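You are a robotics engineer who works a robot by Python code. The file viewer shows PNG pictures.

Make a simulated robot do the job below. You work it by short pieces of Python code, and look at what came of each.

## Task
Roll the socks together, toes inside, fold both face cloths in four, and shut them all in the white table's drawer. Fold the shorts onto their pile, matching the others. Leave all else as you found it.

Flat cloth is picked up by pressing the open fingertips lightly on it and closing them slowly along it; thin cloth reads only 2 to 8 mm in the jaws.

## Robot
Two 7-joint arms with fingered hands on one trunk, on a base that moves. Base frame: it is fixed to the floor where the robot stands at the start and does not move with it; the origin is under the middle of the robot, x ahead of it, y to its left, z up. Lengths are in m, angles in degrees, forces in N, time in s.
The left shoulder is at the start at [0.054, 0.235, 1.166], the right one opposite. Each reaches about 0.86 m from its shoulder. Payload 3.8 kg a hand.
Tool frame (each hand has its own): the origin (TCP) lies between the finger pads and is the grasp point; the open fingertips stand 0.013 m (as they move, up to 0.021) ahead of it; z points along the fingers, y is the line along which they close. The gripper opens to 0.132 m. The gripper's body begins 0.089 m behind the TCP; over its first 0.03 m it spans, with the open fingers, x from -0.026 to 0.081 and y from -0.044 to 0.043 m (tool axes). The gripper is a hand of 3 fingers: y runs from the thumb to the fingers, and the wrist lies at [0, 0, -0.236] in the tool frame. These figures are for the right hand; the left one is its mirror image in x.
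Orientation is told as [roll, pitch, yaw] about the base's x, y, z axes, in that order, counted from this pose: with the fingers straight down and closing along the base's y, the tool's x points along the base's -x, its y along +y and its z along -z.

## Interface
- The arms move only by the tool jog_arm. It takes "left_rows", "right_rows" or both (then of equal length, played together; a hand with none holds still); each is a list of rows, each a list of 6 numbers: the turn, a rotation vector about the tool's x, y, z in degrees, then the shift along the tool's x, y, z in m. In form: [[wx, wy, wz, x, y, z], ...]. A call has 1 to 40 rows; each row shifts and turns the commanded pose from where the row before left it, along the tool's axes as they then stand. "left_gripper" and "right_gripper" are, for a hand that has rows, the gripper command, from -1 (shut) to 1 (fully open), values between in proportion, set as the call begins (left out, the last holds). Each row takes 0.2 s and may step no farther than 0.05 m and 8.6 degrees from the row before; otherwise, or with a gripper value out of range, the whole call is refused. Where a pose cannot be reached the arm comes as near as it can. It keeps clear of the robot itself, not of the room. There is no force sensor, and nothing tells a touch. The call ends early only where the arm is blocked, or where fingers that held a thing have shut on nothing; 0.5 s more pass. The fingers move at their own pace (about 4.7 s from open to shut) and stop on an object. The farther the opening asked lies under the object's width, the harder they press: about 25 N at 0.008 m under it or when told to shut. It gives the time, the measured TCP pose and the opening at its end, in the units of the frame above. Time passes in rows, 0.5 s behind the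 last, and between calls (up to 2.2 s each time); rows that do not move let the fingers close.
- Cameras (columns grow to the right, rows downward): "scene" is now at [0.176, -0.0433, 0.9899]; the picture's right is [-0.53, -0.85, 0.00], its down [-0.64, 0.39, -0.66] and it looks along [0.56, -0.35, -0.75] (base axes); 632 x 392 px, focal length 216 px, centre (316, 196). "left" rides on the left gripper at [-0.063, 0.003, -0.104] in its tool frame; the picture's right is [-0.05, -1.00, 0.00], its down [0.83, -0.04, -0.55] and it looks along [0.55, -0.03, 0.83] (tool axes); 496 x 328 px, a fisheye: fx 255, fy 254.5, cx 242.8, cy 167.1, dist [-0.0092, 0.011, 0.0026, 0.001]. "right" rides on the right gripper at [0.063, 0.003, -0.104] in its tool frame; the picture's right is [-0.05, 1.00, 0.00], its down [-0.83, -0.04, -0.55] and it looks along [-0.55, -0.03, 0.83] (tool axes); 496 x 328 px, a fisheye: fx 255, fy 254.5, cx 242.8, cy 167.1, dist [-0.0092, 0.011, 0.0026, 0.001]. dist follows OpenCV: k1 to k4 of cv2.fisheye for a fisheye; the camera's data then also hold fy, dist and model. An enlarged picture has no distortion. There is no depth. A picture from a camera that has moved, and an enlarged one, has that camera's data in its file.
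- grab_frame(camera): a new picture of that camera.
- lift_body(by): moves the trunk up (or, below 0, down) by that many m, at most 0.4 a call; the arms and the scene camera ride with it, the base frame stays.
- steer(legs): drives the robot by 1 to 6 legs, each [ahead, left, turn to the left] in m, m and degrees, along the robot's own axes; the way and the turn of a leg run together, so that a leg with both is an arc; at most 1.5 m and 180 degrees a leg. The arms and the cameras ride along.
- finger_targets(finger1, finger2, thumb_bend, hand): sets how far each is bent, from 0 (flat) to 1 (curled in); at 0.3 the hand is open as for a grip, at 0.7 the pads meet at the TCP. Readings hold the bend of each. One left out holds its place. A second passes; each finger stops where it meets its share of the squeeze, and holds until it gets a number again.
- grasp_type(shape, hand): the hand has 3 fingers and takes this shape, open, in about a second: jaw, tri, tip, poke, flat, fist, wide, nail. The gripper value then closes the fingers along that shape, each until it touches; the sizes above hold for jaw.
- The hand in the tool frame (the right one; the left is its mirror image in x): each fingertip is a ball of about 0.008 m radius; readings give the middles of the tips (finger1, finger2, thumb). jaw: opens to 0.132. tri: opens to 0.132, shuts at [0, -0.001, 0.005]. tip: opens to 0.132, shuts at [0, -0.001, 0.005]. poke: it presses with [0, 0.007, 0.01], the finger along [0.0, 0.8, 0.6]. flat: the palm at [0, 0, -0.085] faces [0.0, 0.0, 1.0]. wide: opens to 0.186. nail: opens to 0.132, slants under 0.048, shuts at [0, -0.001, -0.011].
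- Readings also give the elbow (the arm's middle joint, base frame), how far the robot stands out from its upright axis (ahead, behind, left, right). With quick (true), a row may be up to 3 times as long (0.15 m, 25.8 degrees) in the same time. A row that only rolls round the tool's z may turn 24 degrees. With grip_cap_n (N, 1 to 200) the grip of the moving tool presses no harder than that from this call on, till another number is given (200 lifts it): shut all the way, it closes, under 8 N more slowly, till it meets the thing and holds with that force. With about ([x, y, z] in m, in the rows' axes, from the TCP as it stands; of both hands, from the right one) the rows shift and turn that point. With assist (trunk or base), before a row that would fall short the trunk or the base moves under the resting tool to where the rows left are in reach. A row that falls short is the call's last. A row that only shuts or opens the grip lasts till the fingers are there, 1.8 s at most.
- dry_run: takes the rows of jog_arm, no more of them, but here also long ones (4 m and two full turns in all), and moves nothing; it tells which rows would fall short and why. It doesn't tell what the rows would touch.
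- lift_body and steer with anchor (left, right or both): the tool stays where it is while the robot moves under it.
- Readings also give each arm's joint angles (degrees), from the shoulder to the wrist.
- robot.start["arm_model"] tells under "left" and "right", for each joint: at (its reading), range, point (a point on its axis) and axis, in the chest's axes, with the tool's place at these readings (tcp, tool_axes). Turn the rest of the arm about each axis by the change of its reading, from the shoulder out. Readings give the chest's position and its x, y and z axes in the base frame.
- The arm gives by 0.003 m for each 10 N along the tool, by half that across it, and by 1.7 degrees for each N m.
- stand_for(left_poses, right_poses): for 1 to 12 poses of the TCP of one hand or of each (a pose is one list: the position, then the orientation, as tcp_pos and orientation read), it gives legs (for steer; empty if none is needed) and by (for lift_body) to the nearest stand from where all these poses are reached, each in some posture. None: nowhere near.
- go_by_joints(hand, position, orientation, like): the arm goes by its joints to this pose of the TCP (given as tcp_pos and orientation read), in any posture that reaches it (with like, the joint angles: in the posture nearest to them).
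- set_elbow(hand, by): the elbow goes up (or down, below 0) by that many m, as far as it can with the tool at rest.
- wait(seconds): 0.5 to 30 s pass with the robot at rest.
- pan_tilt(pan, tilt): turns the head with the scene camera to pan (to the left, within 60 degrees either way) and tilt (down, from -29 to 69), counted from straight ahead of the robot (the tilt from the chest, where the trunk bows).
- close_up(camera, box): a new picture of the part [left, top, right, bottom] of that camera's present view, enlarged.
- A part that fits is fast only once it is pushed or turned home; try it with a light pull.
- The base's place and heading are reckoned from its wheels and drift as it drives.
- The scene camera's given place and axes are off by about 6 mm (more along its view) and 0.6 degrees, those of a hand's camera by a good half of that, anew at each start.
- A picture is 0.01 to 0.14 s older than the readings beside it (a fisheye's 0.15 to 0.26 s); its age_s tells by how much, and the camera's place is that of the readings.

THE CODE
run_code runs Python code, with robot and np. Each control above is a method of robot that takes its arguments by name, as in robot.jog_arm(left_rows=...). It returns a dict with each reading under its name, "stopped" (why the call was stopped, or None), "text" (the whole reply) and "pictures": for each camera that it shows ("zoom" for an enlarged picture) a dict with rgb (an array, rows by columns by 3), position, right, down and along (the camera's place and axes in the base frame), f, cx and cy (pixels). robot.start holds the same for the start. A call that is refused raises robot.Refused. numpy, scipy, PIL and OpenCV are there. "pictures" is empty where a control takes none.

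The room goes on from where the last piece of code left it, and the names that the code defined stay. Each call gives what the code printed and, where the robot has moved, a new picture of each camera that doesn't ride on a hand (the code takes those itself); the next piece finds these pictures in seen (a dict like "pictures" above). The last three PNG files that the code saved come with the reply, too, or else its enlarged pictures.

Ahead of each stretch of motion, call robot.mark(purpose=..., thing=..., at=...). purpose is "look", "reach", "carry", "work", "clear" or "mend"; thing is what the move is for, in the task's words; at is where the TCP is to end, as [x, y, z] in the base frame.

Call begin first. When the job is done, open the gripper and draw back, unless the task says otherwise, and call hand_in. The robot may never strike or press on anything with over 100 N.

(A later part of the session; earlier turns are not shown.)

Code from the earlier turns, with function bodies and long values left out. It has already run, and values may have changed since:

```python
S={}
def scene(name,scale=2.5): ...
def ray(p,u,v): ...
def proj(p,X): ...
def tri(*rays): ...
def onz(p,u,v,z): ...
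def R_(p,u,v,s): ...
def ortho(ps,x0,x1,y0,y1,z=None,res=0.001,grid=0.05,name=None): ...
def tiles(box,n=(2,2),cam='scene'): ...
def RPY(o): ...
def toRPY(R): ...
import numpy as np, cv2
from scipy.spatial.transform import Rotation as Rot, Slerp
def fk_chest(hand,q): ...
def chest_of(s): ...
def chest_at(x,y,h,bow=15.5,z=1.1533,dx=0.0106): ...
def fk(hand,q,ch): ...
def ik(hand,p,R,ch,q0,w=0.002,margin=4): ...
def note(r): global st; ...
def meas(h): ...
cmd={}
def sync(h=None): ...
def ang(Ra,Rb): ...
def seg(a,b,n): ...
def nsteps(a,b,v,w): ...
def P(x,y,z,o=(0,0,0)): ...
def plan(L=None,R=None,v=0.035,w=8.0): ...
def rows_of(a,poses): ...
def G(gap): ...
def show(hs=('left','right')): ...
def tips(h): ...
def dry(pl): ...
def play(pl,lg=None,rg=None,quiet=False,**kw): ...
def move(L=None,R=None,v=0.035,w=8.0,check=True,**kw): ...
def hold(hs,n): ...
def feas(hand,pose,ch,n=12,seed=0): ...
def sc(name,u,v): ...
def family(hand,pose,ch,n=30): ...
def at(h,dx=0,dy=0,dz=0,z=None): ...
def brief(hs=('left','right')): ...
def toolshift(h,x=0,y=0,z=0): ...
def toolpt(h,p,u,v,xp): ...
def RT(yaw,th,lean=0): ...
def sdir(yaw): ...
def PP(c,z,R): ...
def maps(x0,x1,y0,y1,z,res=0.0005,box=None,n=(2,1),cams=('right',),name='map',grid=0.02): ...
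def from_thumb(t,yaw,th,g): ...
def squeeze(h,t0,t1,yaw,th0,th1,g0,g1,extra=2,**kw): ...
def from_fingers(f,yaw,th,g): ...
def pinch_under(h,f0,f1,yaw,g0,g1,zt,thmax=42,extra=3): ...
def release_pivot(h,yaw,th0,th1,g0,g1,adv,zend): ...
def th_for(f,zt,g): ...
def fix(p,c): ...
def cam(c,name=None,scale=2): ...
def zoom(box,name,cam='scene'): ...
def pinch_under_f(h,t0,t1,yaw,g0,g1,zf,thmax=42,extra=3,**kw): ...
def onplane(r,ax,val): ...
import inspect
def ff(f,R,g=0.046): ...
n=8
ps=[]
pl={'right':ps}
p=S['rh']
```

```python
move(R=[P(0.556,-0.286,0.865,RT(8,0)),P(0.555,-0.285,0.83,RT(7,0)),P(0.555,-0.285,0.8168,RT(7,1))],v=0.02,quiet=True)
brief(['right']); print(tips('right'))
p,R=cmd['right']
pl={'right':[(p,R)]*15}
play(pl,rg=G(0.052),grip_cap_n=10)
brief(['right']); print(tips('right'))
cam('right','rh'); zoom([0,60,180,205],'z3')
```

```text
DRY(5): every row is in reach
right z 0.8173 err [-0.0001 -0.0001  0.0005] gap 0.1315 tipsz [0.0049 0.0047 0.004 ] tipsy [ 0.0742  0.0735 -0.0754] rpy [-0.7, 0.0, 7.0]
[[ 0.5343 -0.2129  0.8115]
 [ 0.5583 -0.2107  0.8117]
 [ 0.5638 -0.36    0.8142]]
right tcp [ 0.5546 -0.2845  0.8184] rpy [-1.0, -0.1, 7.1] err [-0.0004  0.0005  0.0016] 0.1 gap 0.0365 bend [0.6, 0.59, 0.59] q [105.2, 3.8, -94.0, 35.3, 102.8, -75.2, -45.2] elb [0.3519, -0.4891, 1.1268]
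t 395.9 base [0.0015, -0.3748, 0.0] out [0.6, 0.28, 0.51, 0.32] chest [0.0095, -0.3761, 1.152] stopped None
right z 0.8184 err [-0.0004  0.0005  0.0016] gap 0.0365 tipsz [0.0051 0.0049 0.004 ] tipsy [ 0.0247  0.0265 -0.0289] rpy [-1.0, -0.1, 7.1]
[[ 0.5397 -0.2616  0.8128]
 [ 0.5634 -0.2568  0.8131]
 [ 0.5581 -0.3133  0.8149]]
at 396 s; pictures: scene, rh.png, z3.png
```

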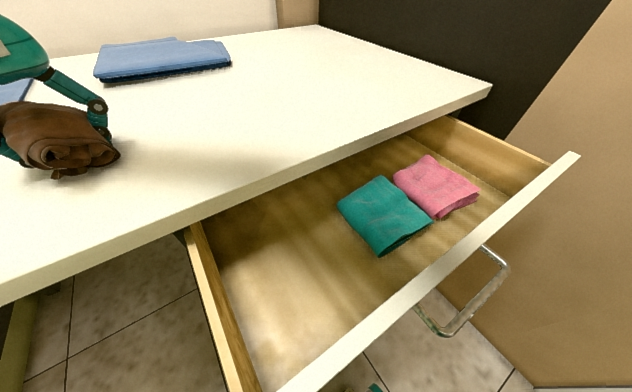

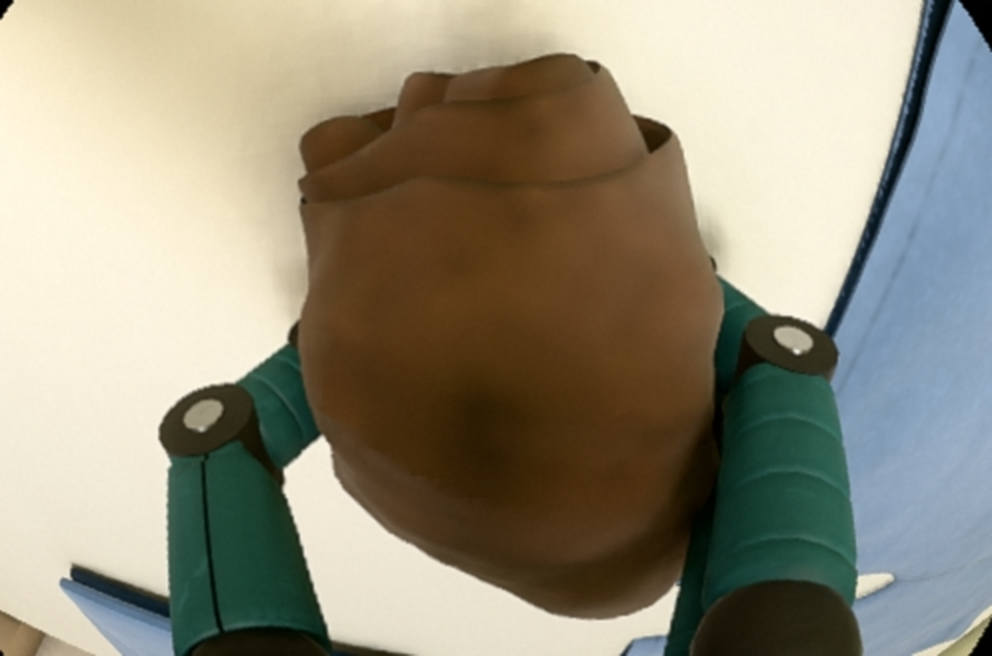

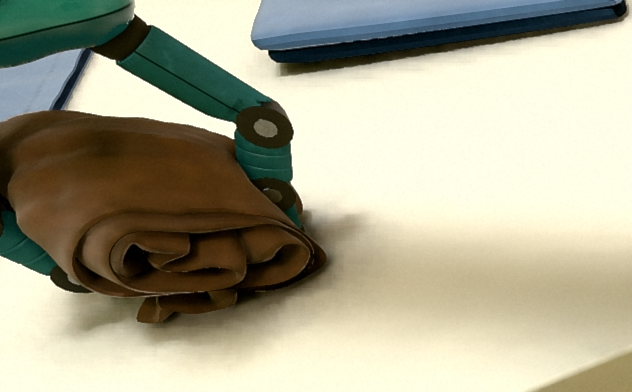

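```python
robot.mark(purpose='carry',thing='sock roll',at=[0.305,-0.49,0.668])
move(R=[P(0.553,-0.29,0.86,RT(6,0)),P(0.52,-0.36,0.885,RT(4,0))],v=0.02,quiet=True)
brief(['right'])
cam('right','rh'); zoom([40,0,240,160],'z3')
```

```text
DRY(8): every row is in reach
right z 0.8852 err [ 0.0002 -0.0004  0.0002] gap 0.0359 tipsz [0.0051 0.0049 0.004 ] tipsy [ 0.0247  0.0265 -0.0289] rpy [-0.2, 0.2, 4.3]
at 398 s; pictures: scene, rh.png, z3.png
```

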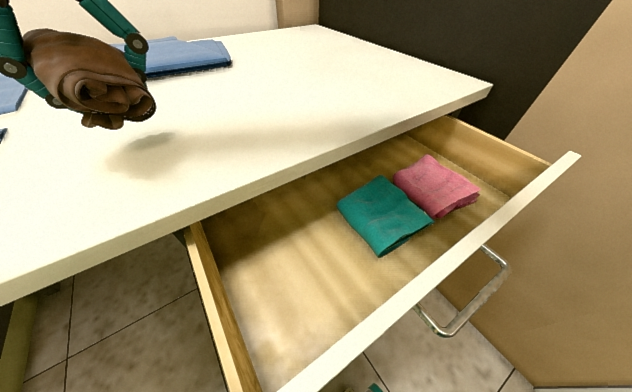

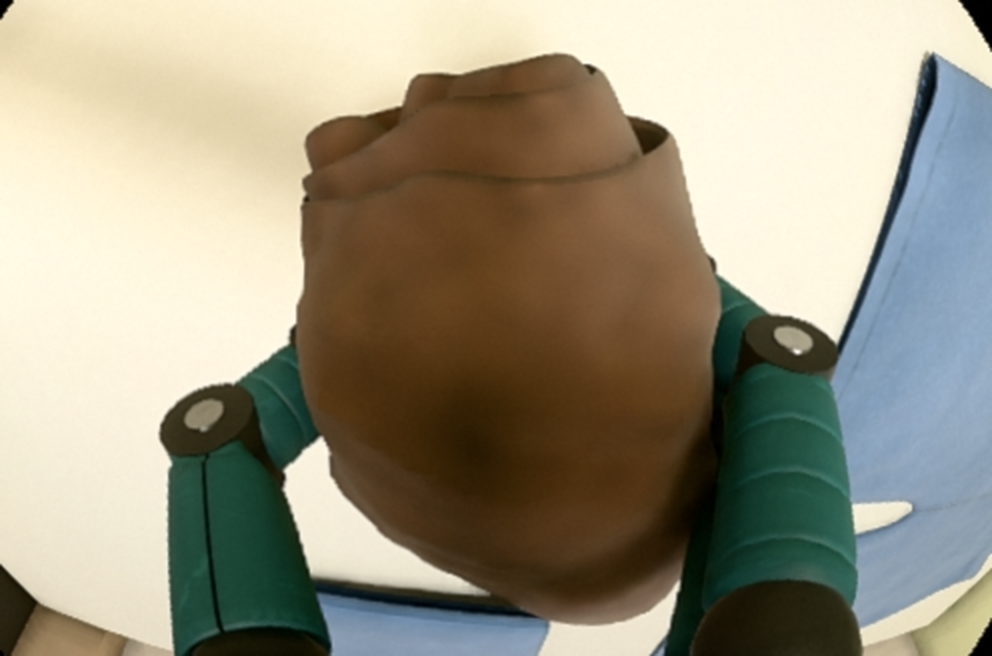

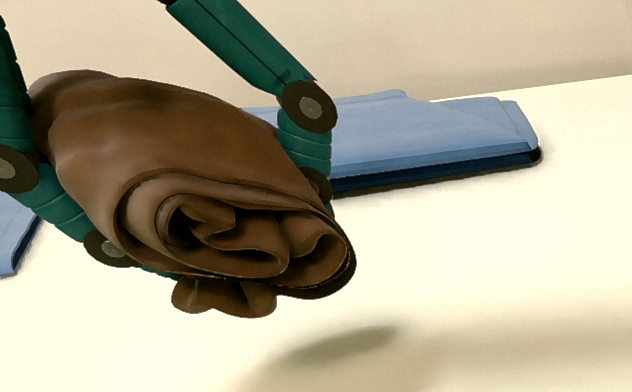

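```python
move(R=[P(0.38,-0.50,0.885,RT(1,0)),P(0.305,-0.535,0.865,RT(0,0)),P(0.297,-0.525,0.78,RT(0,0)),P(0.303,-0.495,0.71,RT(0,0,2)),P(0.305,-0.49,0.685,RT(0,0,2))],v=0.03,quiet=True)
move(R=[P(0.305,-0.49,0.668,RT(0,0,2))],v=0.01,quiet=True)
brief(['right'])
cam('right','rh'); cam('scene','sc')
```

```text
DRY(17): every row is in reach
DRY(2): every row is in reach
right z 0.6681 err [-0.0008 -0.0006  0.0001] gap 0.0359 tipsz [0.0051 0.0053 0.004 ] tipsy [ 0.0247  0.0244 -0.0289] rpy [-0.2, 2.2, 0.3]
at 403 s; pictures: scene, rh.png, sc.png
```

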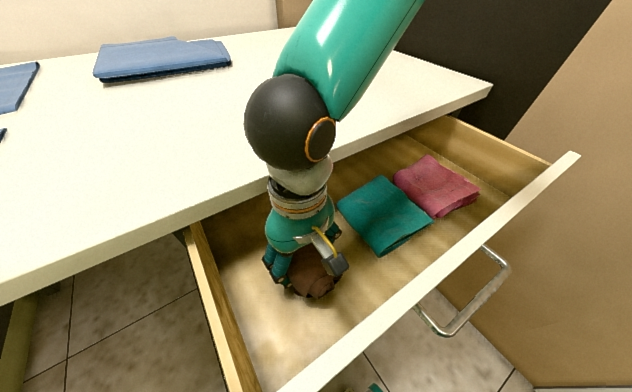

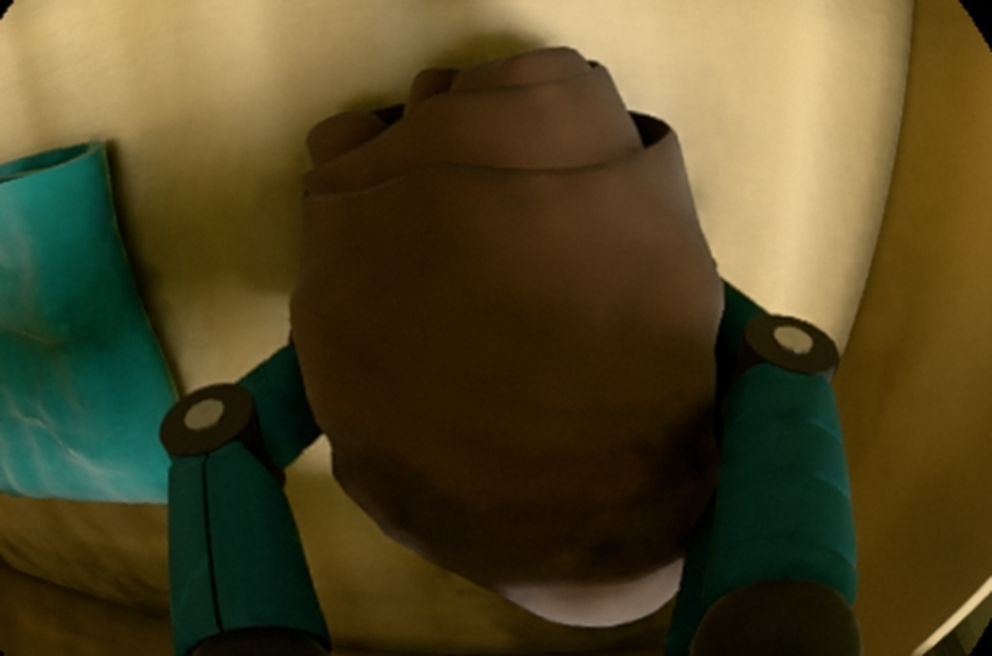

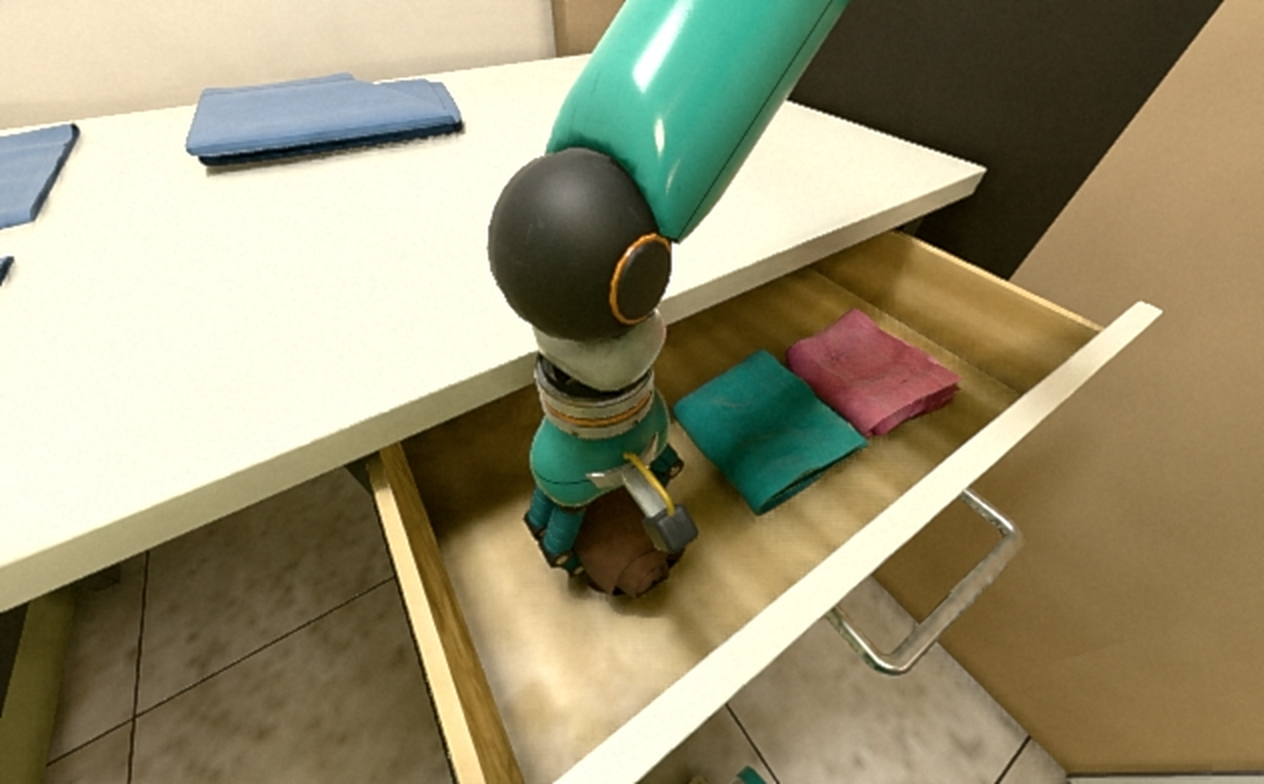

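```python
robot.mark(purpose='clear',thing='sock roll',at=[0.298,-0.505,0.78])
p,R=cmd['right']
ps=[(p+np.array([0,0,-0.002*min(1,k/3)]),R) for k in range(1,15)]
play({'right':ps},rg=G(0.125),grip_cap_n=200,quiet=True)
brief(['right'])
cam('right','rh0')
move(R=[P(0.303,-0.49,0.72,RT(0,0,2)),P(0.298,-0.505,0.775,RT(0,0,0))],v=0.025,quiet=True)
cam('right','rh'); zoom([250,220,370,320],'z')
```

```text
right z 0.6661 err [-0.0004 -0.0007  0.0001] gap 0.1234 tipsz [0.0046 0.0059 0.0046] tipsy [ 0.0703  0.0698 -0.0718] rpy [-0.2, 2.1, 0.3]
DRY(6): every row is in reach
at 409 s; pictures: scene, rh0.png, rh.png, z.png
```

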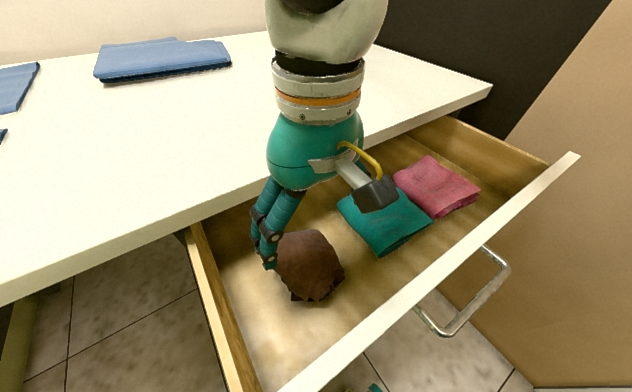

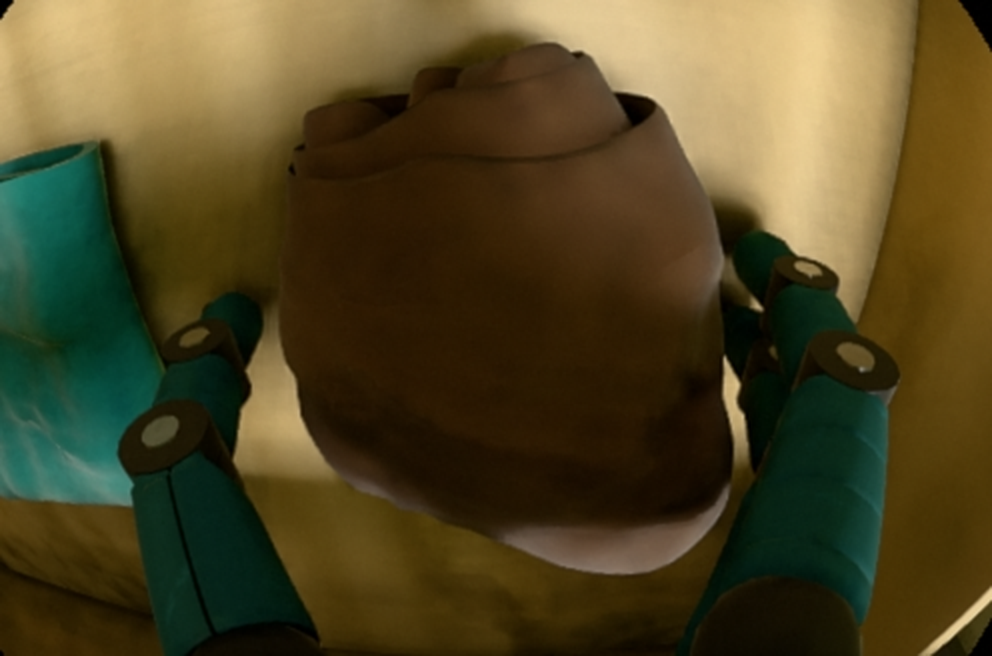

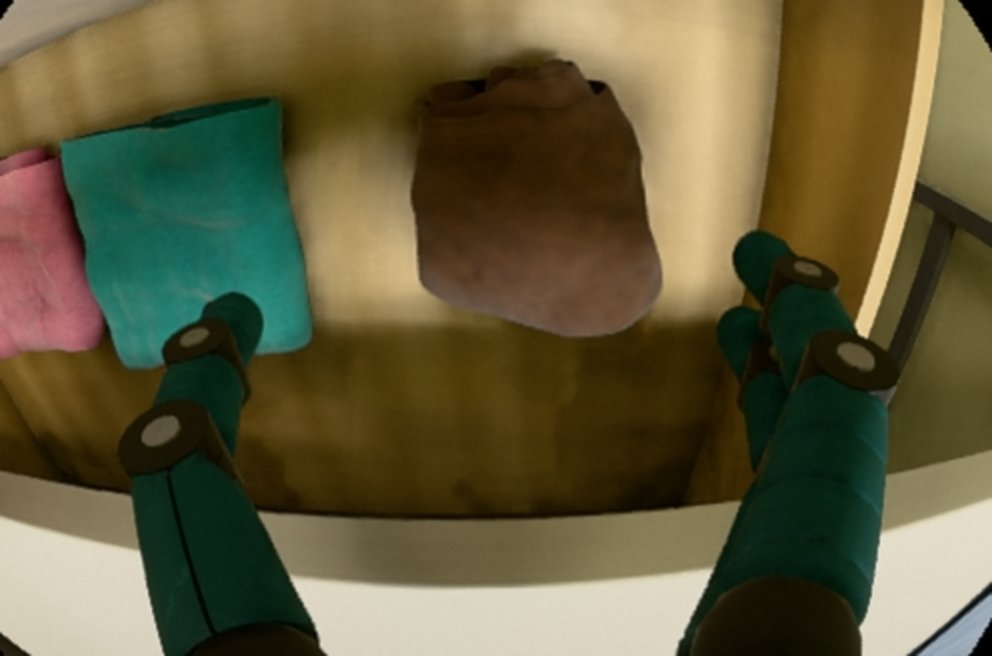

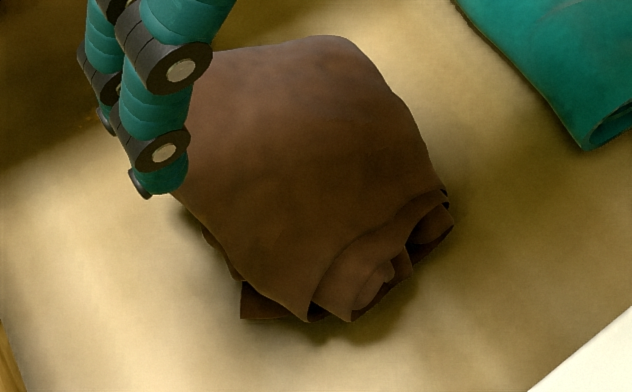

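```python
def RL(th,lean,yaw=0): return RPY((0,0,yaw))@Rot.from_euler('x',th,degrees=True).as_matrix()@Rot.from_euler('y',lean,degrees=True).as_matrix()
way=[P(0.285,-0.62,0.812,RL(-15,-5)),P(0.225,-0.73,0.822,RL(-28,-20)),P(0.145,-0.77,0.81,RL(-26,-35)),P(0.135,-0.775,0.73,RL(-20,-42))]
for p,R in way: 
    w=p-R[:,2]*0.236; print(w, np.linalg.norm(w-[0.055,-0.615,1.166]))
pl=plan(R=way,v=0.04,w=8); dry(pl)
pl=plan(R=way+[P(0.375,-0.775,0.725,RL(-15,-45))],v=0.04,w=8); dry(pl)
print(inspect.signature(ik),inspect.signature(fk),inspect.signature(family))
maps(0.10,0.44,-0.98,-0.56,0.768,res=0.0008,cams=(),name='map2')
```

```text
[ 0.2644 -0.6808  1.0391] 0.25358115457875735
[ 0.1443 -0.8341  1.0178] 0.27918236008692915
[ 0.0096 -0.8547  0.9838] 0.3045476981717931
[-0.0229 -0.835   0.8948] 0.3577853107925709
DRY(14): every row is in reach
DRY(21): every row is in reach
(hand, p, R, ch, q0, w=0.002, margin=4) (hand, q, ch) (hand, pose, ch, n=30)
at 409 s; pictures: scene, map2.png
```

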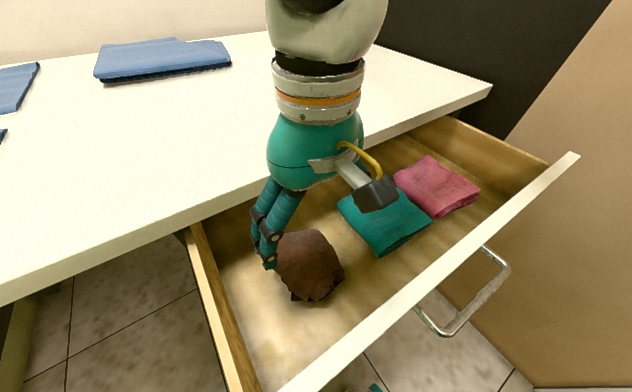

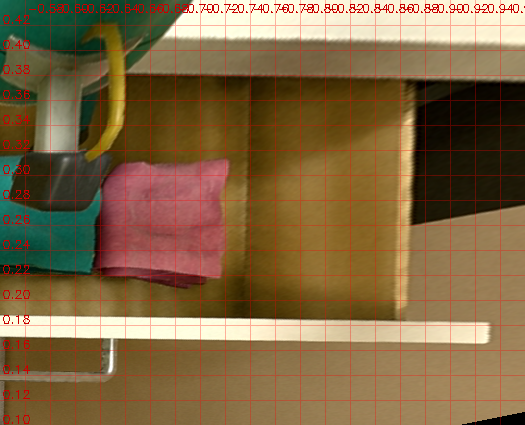

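```python
robot.mark(purpose='reach',thing='drawer',at=[0.145,-0.775,0.728])
move(R=way[:3]+[P(0.13,-0.775,0.76,RL(-22,-40)),P(0.142,-0.775,0.727,RL(-20,-43))],v=0.035,rg=G(0.04))
print(tips('right'))
cam('right','rh')
```

```text
DRY(15): every row is in reach
right tcp [ 0.1418 -0.7754  0.7284] rpy [26.5, -40.0, -17.7] err [-0.0002 -0.0004  0.0014] 0.1 gap 0.0389 bend [0.58, 0.58, 0.58] q [41.1, 94.8, -133.7, 124.4, 93.8, 65.0, -98.1] elb [0.091, -0.9378, 1.1481]
t 414.4 base [0.0014, -0.3748, 0.0] out [0.46, 0.28, 0.51, 0.63] chest [0.0102, -0.3761, 1.1514] stopped None
[[ 0.1365 -0.7458  0.7274]
 [ 0.1545 -0.7503  0.7414]
 [ 0.1441 -0.8017  0.7158]]
at 414 s; pictures: scene, rh.png
```

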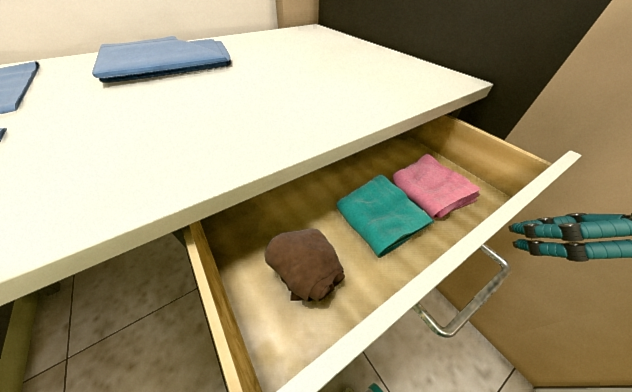

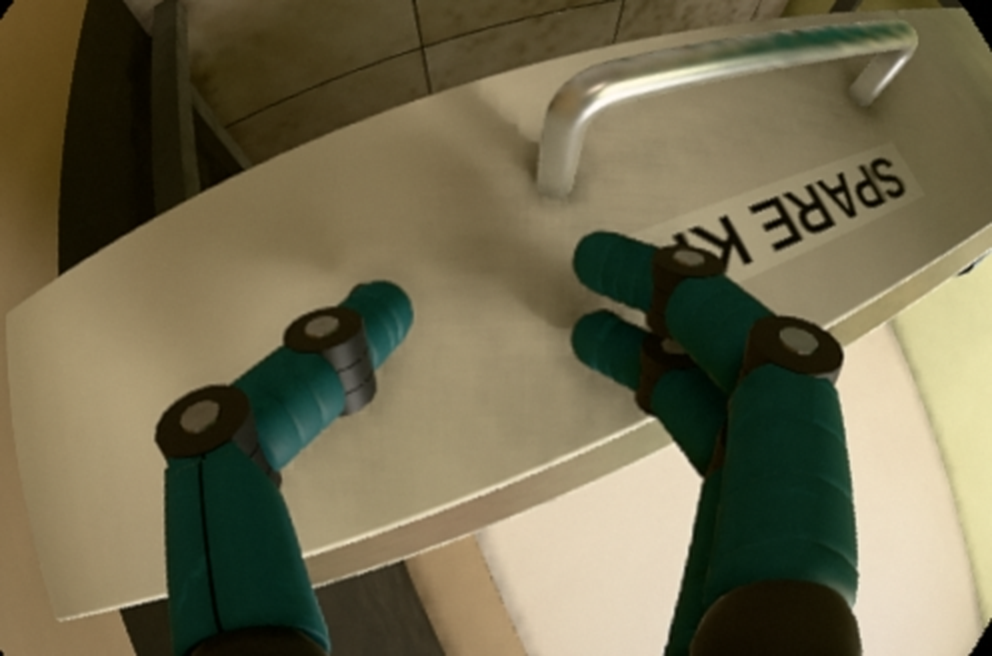

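```python
zoom([250,140,500,320],'z')
robot.mark(purpose='work',thing='drawer',at=[0.376,-0.79,0.704])
Rp=RL(-16,-46)
move(R=[P(0.146,-0.788,0.706,Rp)],v=0.015,quiet=True)
move(R=[P(0.16,-0.788,0.705,Rp),P(0.175,-0.788,0.705,Rp),P(0.20,-0.7885,0.705,Rp),P(0.32,-0.79,0.704,Rp),P(0.345,-0.7905,0.704,Rp),P(0.362,-0.7905,0.704,Rp)],v=0.016)
print(tips('right'))
cam('right','rh')
```

```text
DRY(2): every row is in reach
DRY(16): every row is in reach
right tcp [ 0.357  -0.7904  0.7054] rpy [22.7, -43.6, -15.6] err [-0.005   0.0001  0.0014] 0.6 gap 0.0394 bend [0.58, 0.58, 0.58] q [54.6, 91.4, -111.6, 113.8, 117.3, 38.1, -101.2] elb [0.1371, -0.9281, 1.1439]
t 418.9 base [0.0015, -0.3748, 0.0] out [0.46, 0.28, 0.51, 0.62] chest [0.0088, -0.376, 1.1524] stopped None
[[ 0.352  -0.7609  0.7022]
 [ 0.3687 -0.7646  0.7185]
 [ 0.3596 -0.8175  0.6947]]
at 419 s; pictures: scene, z.png, rh.png
```

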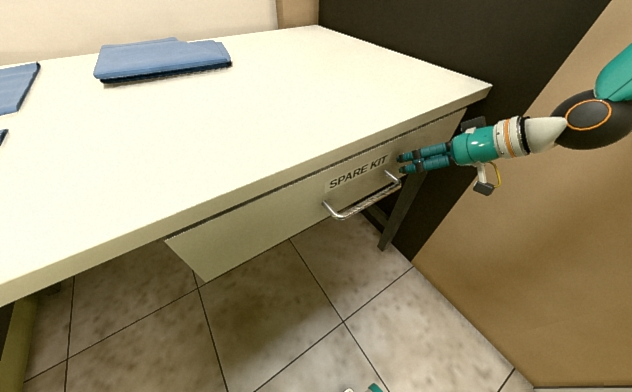

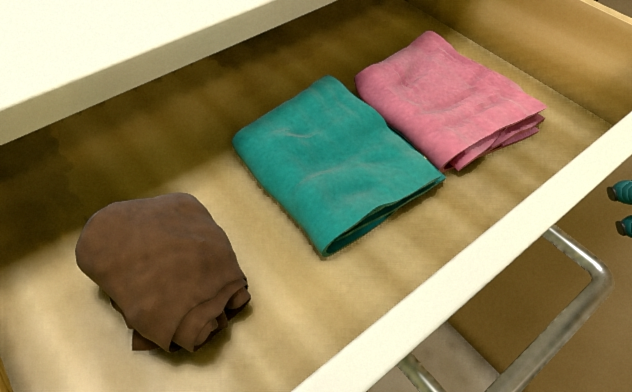

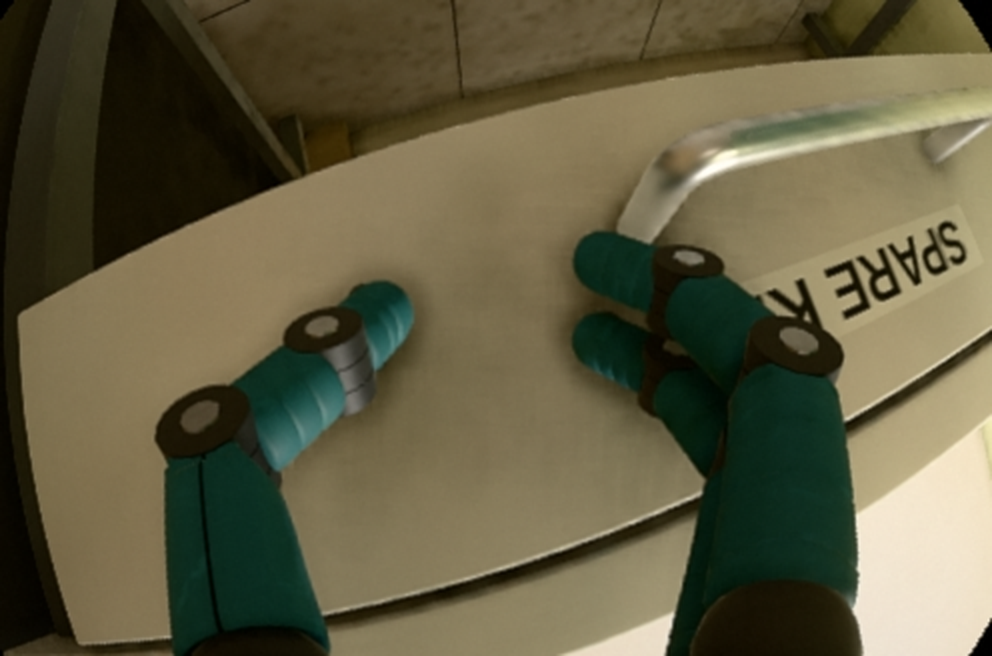

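```python
prev=0.357
for x in [0.372,0.378,0.383,0.388]:
    move(R=[P(x,-0.7905,0.704,Rp)],v=0.006,quiet=True,check=False)
    m=meas('right')[0][0]; print(x, round(m,4), round(m-x,4))
    if m-x<-0.0078: break
zoom([150,90,500,300],'z'); cam('right','rh')
```

```text
0.372 0.3664 -0.0056
0.378 0.3707 -0.0073
0.383 0.3712 -0.0118
at 421 s; pictures: scene, z.png, rh.png
```

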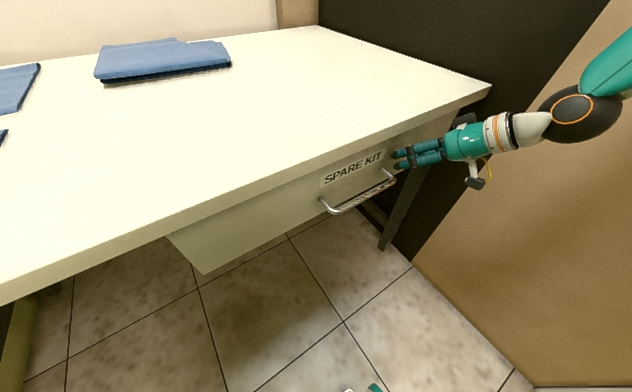

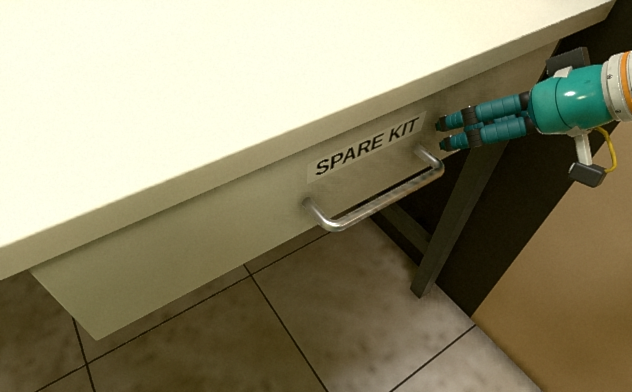

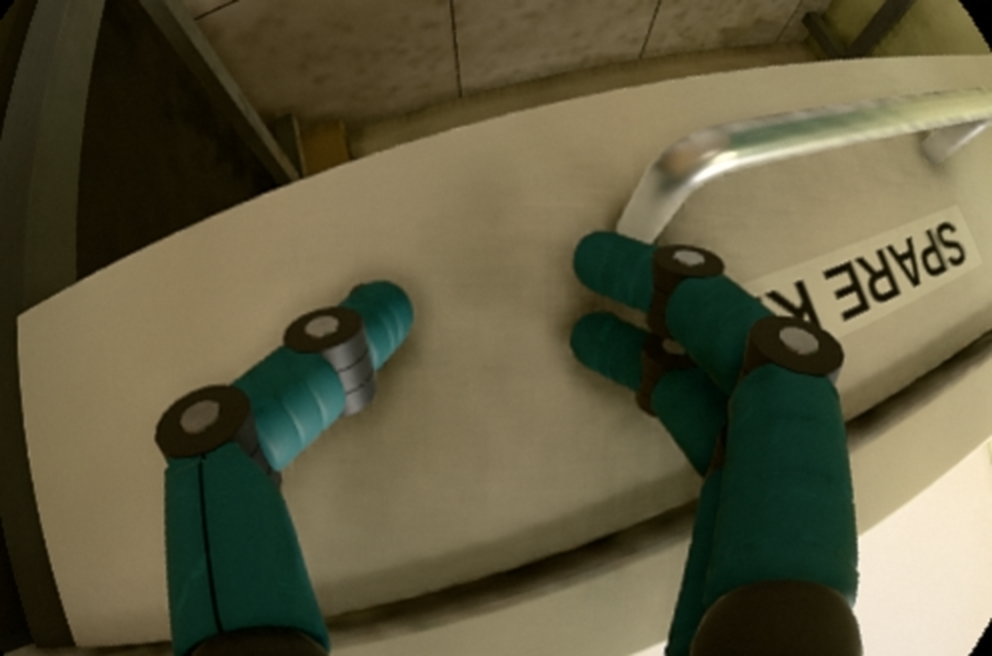

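```python
robot.mark(purpose='clear',thing='drawer',at=[0.33,-0.72,0.87])
move(R=[P(0.345,-0.788,0.712,Rp),P(0.325,-0.77,0.78,RL(-12,-36)),P(0.335,-0.72,0.87,RL(-6,-18))],v=0.035)
zoom([150,90,500,300],'z')
robot.mark(purpose='look',thing='shorts',at=[0.335,-0.72,0.87])
note(robot.pan_tilt(pan=10,tilt=30)); sync()
cam('scene','sc')
```

```text
DRY(8): right hand would fall short: row 6, 7, 8 (row 6: joint 5 at its end (1 is at the shoulder); short by 0.023 m and 4.0 degrees; another posture of the arm reaches the last pose; with assist the robot looks for a place from which the rows are in reach)
Traceback (most recent call last):
  File "code146", line 2, in <module>
    move(R=[P(0.345,-0.788,0.712,Rp),P(0.325,-0.77,0.78,RL(-12,-36)),P(0.335,-0.72,0.87,RL(-6,-18))],v=0.035)
    ~~~~^^^^^^^^^^^^^^^^^^^^^^^^^^^^^^^^^^^^^^^^^^^^^^^^^^^^^^^^^^^^^^^^^^^^^^^^^^^^^^^^^^^^^^^^^^^^^^^^^^^^^
RuntimeError: not in reach
at 421 s; pictures: scene
```

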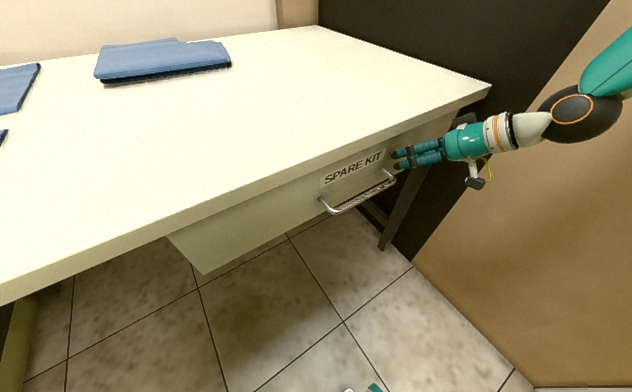

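```python
for j in robot.start['arm_model']['right']['joints'] if 'joints' in robot.start['arm_model']['right'] else robot.start['arm_model']['right']:
    print(j)
c={'a':[P(0.345,-0.788,0.712,Rp),P(0.32,-0.78,0.74,RL(-22,-22)),P(0.32,-0.76,0.80,RL(-18,-6)),P(0.335,-0.72,0.87,RL(-8,-3))],
   'b':[P(0.345,-0.788,0.712,Rp),P(0.32,-0.78,0.74,RL(0,-22)),P(0.32,-0.76,0.80,RL(5,-6)),P(0.335,-0.72,0.87,RL(0,-3))],
   'c':[P(0.345,-0.788,0.712,Rp),P(0.33,-0.78,0.78,RL(-22,-40)),P(0.34,-0.76,0.86,RL(-25,-35))],
   'd':[P(0.345,-0.788,0.712,Rp),P(0.33,-0.78,0.78,RL(-22,-50)),P(0.34,-0.76,0.86,RL(-25,-60))],
   'e':[P(0.345,-0.788,0.712,Rp),P(0.32,-0.78,0.74,RL(-12,-30,20)),P(0.32,-0.76,0.80,RL(-5,-15,30)),P(0.335,-0.72,0.87,RL(0,-10,30))],
   'f':[P(0.345,-0.788,0.712,Rp),P(0.32,-0.78,0.74,RL(-22,-25,-20)),P(0.32,-0.76,0.80,RL(-18,-6,-20)),P(0.335,-0.72,0.87,RL(-8,0,-10))]}
for k,w in c.items():
    print(k,end=' '); dry(plan(R=w,v=0.035,w=8))
```

```text
at
range
point
axis
slides
tcp
tool_axes
a DRY(12): every row is in reach
b DRY(12): right hand would fall short: row 6, 7, 8, 9, 10, 11, 12 (row 6: joint 3, 5 at its end (1 is at the shoulder); short by 0.01 m and 7.0 degrees; another posture of the arm reaches the last pose; with assist the robot looks for a place from which the rows are in reach)
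c DRY(8): every row is in reach
d DRY(8): every row is in reach
e DRY(12): every row is in reach
f DRY(12): right hand would fall short: row 7, 8, 9, 10, 11, 12 (row 7: joint 3, 5 at its end (1 is at the shoulder); short by 0.007 m and 2.0 degrees; another posture of the arm reaches the last pose; with assist the robot looks for a place from which the rows are in reach)
at 421 s; pictures: scene
```

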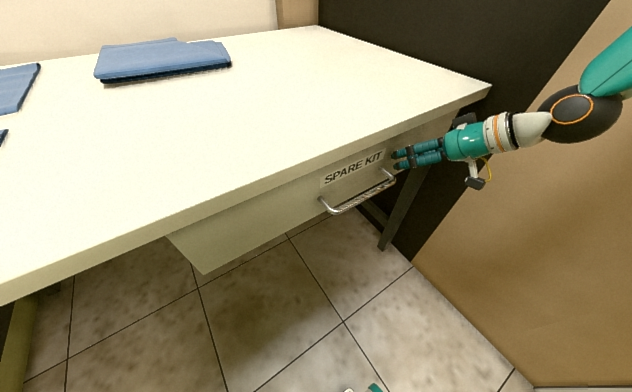

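```python
am=robot.start['arm_model']['right']; print(am['range'])
way=[P(0.345,-0.788,0.712,Rp),P(0.32,-0.78,0.75,RL(-10,-32,20)),P(0.325,-0.76,0.83,RL(5,-25,35)),P(0.39,-0.71,0.89,RL(12,-20,48)),P(0.50,-0.62,0.925,RL(10,-15,55))]
ok=dry(plan(R=way,v=0.04,w=8))
if ok:
    robot.mark(purpose='clear',thing='drawer',at=[0.50,-0.62,0.925])
    move(R=way,v=0.04,check=False)
    zoom([150,90,500,300],'z')
    robot.mark(purpose='look',thing='shorts',at=[0.50,-0.62,0.925])
    note(robot.pan_tilt(pan=8,tilt=28)); sync()
    cam('scene','sc')
```

```text
[[-66.0, 170.0], [-23.0, 147.0], [-147.0, 147.0], [2.0, 144.0], [-164.0, 164.0], [-115.0, 115.0], [-172.0, 172.0]]
DRY(15): right hand would fall short: row 6, 7, 8, 9, 10, 11, 12, 13, 14, 15 (row 6: joint 3, 5 at its end (1 is at the shoulder); short by 0.009 m and 2.0 degrees; another posture of the arm reaches the last pose; with assist the robot looks for a place from which the rows are in reach)
at 421 s; pictures: scene
```

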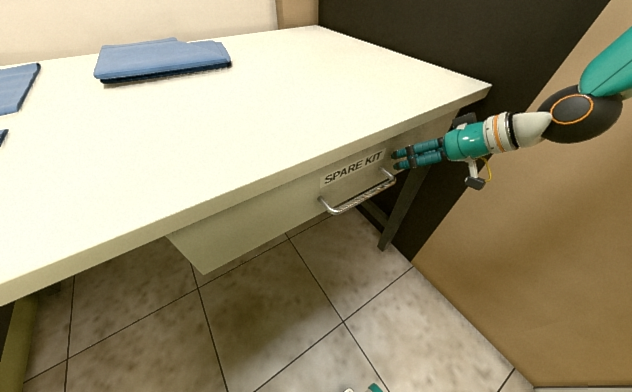

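```python
cands=[c['e']+[P(0.40,-0.68,0.90,RL(5,-12,45)),P(0.50,-0.61,0.925,RL(8,-15,55))],
       c['a']+[P(0.40,-0.68,0.90,RL(0,-5,25)),P(0.50,-0.61,0.925,RL(5,-12,50))]]
for way in cands:
    if dry(plan(R=way,v=0.04,w=8)):
        robot.mark(purpose='clear',thing='drawer',at=[0.50,-0.61,0.925])
        move(R=way,v=0.04,check=False)
        zoom([150,90,500,300],'z')
        robot.mark(purpose='look',thing='shorts',at=[0.50,-0.61,0.925])
        note(robot.pan_tilt(pan=8,tilt=28)); sync()
        cam('scene','sc')
        break
```

```text
DRY(18): every row is in reach
right tcp [ 0.4995 -0.6106  0.9251] rpy [-8.4, -14.8, 57.1] err [-0.0005 -0.0006  0.0001] 0.1 gap 0.0389 bend [0.58, 0.58, 0.58] q [92.7, 79.4, -78.3, 114.7, 85.4, -64.6, -87.3] elb [0.249, -0.868, 1.2041]
t 425.7 base [0.0015, -0.3748, 0.0] out [0.55, 0.28, 0.51, 0.56] chest [0.0095, -0.3763, 1.1524] stopped None
at 427 s; pictures: scene, z.png, sc.png
```

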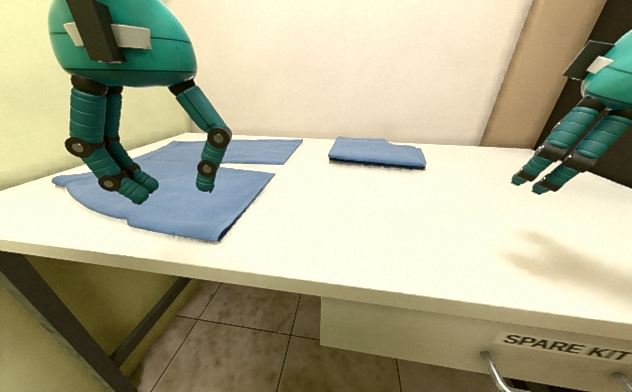

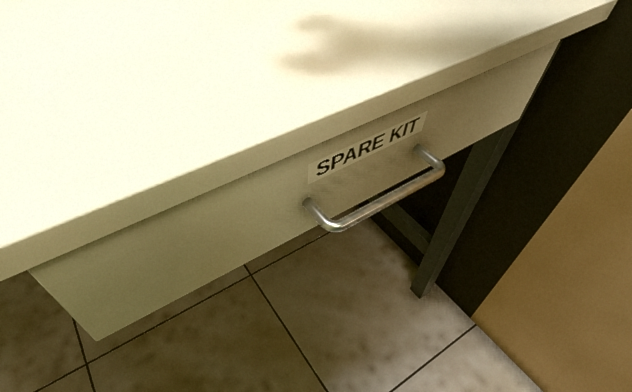

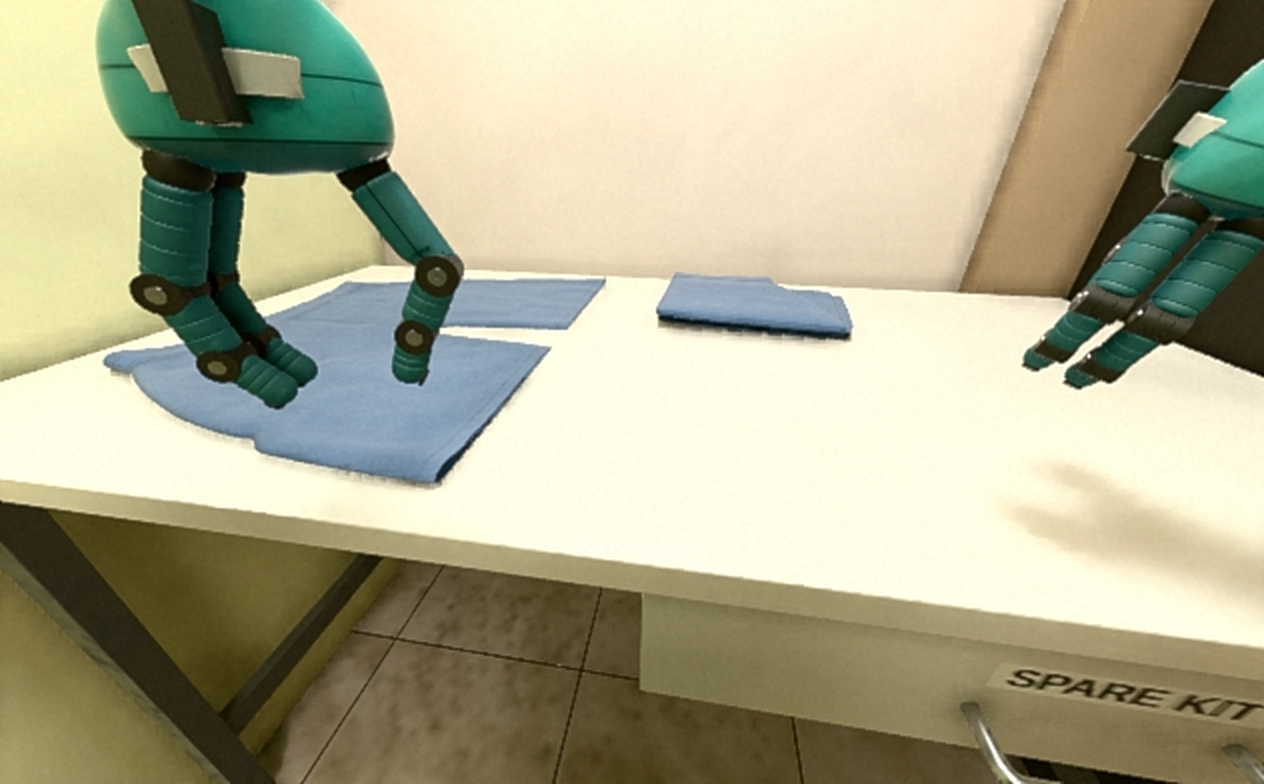

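```python
zoom([315,120,440,185],'z1'); zoom([190,125,315,250],'z2')
pl_=cam('left','lh')
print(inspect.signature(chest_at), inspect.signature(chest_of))
def rpy_of(R):
    return list(np.round(Rot.from_matrix(R@RPY((0,0,0)).T).as_euler('xyz',degrees=True),2))
print(rpy_of(cmd['right'][1]))
def pose6(p,R): return [float(v) for v in list(p)+rpy_of(R)]
def sf(L=None,R=None):
    kw={}
    if L: kw['left_poses']=[pose6(*a) for a in L]
    if R: kw['right_poses']=[pose6(*a) for a in R]
    r=robot.stand_for(**kw); print(r['text'][:300])
for lam in (0,15,25,35):
    print(lam,'R',end=' '); sf(R=[P(1.06,-0.14,0.818,RL(0,-lam,60))])
    print(lam,'L',end=' '); sf(L=[P(0.975,0.245,0.818,RL(0,-lam,60))])
    print(lam,'both',end=' '); sf(L=[P(0.975,0.245,0.818,RL(0,-lam,60))],R=[P(1.06,-0.14,0.818,RL(0,-lam,60))])
```

```text
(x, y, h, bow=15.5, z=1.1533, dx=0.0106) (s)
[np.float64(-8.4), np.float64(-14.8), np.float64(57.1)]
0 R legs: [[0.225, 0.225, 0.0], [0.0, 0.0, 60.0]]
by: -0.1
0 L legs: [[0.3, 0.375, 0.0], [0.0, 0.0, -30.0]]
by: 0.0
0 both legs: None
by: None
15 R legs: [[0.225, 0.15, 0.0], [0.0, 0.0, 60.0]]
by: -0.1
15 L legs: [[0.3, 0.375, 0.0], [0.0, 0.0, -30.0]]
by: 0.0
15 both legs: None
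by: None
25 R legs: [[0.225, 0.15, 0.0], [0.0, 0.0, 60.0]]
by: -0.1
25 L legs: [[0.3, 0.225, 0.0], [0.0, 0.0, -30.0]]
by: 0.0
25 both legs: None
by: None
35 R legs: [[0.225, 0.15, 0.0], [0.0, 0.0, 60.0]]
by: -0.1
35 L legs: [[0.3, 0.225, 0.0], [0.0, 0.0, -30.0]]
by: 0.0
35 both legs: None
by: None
at 427 s; pictures: scene, z1.png, z2.png, lh.png
```

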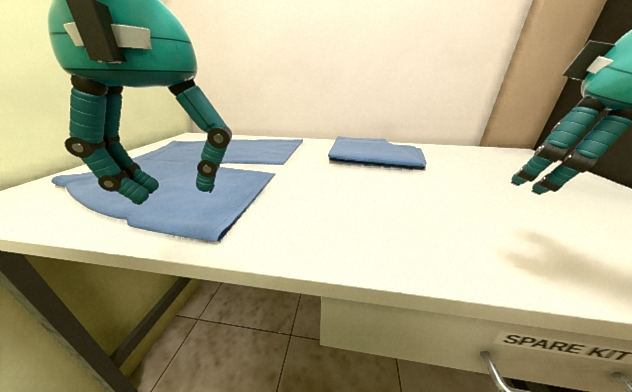

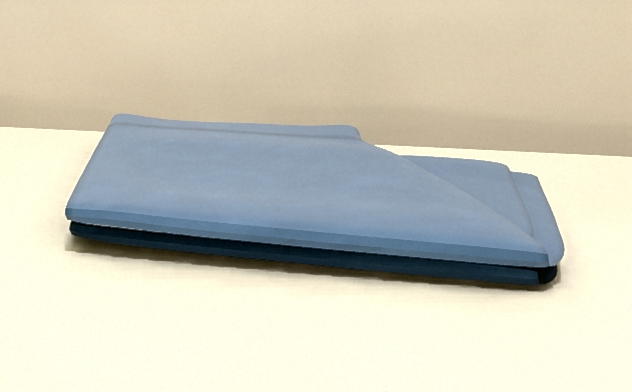

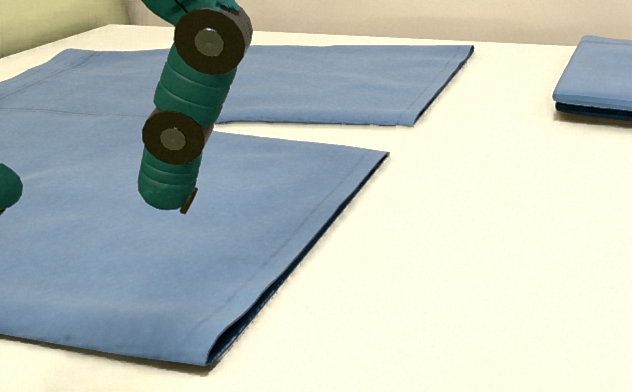

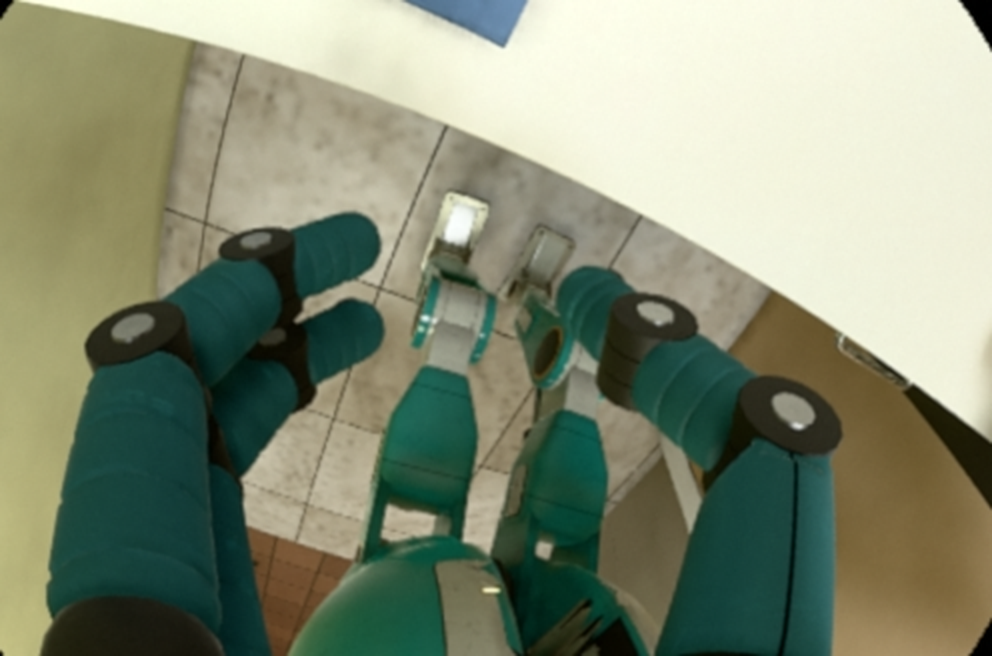

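```python
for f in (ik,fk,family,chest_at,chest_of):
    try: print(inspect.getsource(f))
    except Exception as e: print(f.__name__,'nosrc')
ch=chest_at(0.30,-0.1,12)
print(ch)
r=family('right',P(1.06,-0.14,0.818,RL(0,-30,60)),ch)
print(type(r),len(r) if r is not None else None); print(r[:2] if r else r)
am=robot.start['arm_model']['right']; pts=np.array(am['point']); print(pts, am['tcp'])
print(np.linalg.norm(pts[3]-pts[1]),np.linalg.norm(pts[5]-pts[3]))
```

```text
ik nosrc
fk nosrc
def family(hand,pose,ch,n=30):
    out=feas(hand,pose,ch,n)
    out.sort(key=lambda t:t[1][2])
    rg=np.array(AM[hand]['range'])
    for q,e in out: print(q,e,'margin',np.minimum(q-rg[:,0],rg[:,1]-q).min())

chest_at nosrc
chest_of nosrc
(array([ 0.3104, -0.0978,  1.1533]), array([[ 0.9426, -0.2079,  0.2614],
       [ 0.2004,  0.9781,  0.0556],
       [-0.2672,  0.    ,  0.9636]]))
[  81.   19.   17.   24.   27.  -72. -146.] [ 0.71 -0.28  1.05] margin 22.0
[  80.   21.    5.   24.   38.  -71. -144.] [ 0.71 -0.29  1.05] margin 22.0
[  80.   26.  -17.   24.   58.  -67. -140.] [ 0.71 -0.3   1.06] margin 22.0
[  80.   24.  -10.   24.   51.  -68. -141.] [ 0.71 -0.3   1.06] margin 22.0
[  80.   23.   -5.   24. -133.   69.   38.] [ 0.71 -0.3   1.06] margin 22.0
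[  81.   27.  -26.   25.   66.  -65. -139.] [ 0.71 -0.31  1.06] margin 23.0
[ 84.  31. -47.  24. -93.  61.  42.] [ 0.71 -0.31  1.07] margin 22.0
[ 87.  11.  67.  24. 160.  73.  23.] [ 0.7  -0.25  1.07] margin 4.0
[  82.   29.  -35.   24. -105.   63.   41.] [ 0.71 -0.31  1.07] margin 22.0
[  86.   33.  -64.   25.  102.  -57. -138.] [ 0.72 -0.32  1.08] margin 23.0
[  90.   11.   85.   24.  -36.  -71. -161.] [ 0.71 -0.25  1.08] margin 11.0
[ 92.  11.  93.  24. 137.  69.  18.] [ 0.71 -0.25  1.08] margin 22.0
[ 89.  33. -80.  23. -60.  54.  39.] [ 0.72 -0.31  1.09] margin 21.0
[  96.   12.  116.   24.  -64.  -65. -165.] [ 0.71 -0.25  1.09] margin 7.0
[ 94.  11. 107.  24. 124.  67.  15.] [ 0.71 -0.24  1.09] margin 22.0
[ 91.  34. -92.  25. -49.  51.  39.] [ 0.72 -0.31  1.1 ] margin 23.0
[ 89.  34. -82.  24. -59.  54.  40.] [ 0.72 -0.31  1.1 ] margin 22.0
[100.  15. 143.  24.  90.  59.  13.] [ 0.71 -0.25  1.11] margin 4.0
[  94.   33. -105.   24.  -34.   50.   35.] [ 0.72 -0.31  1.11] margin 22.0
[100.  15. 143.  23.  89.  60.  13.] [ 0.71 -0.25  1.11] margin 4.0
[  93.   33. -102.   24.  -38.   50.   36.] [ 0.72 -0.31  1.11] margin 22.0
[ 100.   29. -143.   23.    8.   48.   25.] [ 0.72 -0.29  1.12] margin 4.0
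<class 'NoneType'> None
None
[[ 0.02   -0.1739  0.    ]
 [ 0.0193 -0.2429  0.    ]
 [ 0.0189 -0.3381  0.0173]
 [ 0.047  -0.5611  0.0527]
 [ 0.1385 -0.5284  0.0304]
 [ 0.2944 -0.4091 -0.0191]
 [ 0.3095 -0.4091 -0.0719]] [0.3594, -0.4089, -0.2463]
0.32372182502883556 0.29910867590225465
at 427 s; pictures: none, as the robot has not moved
```

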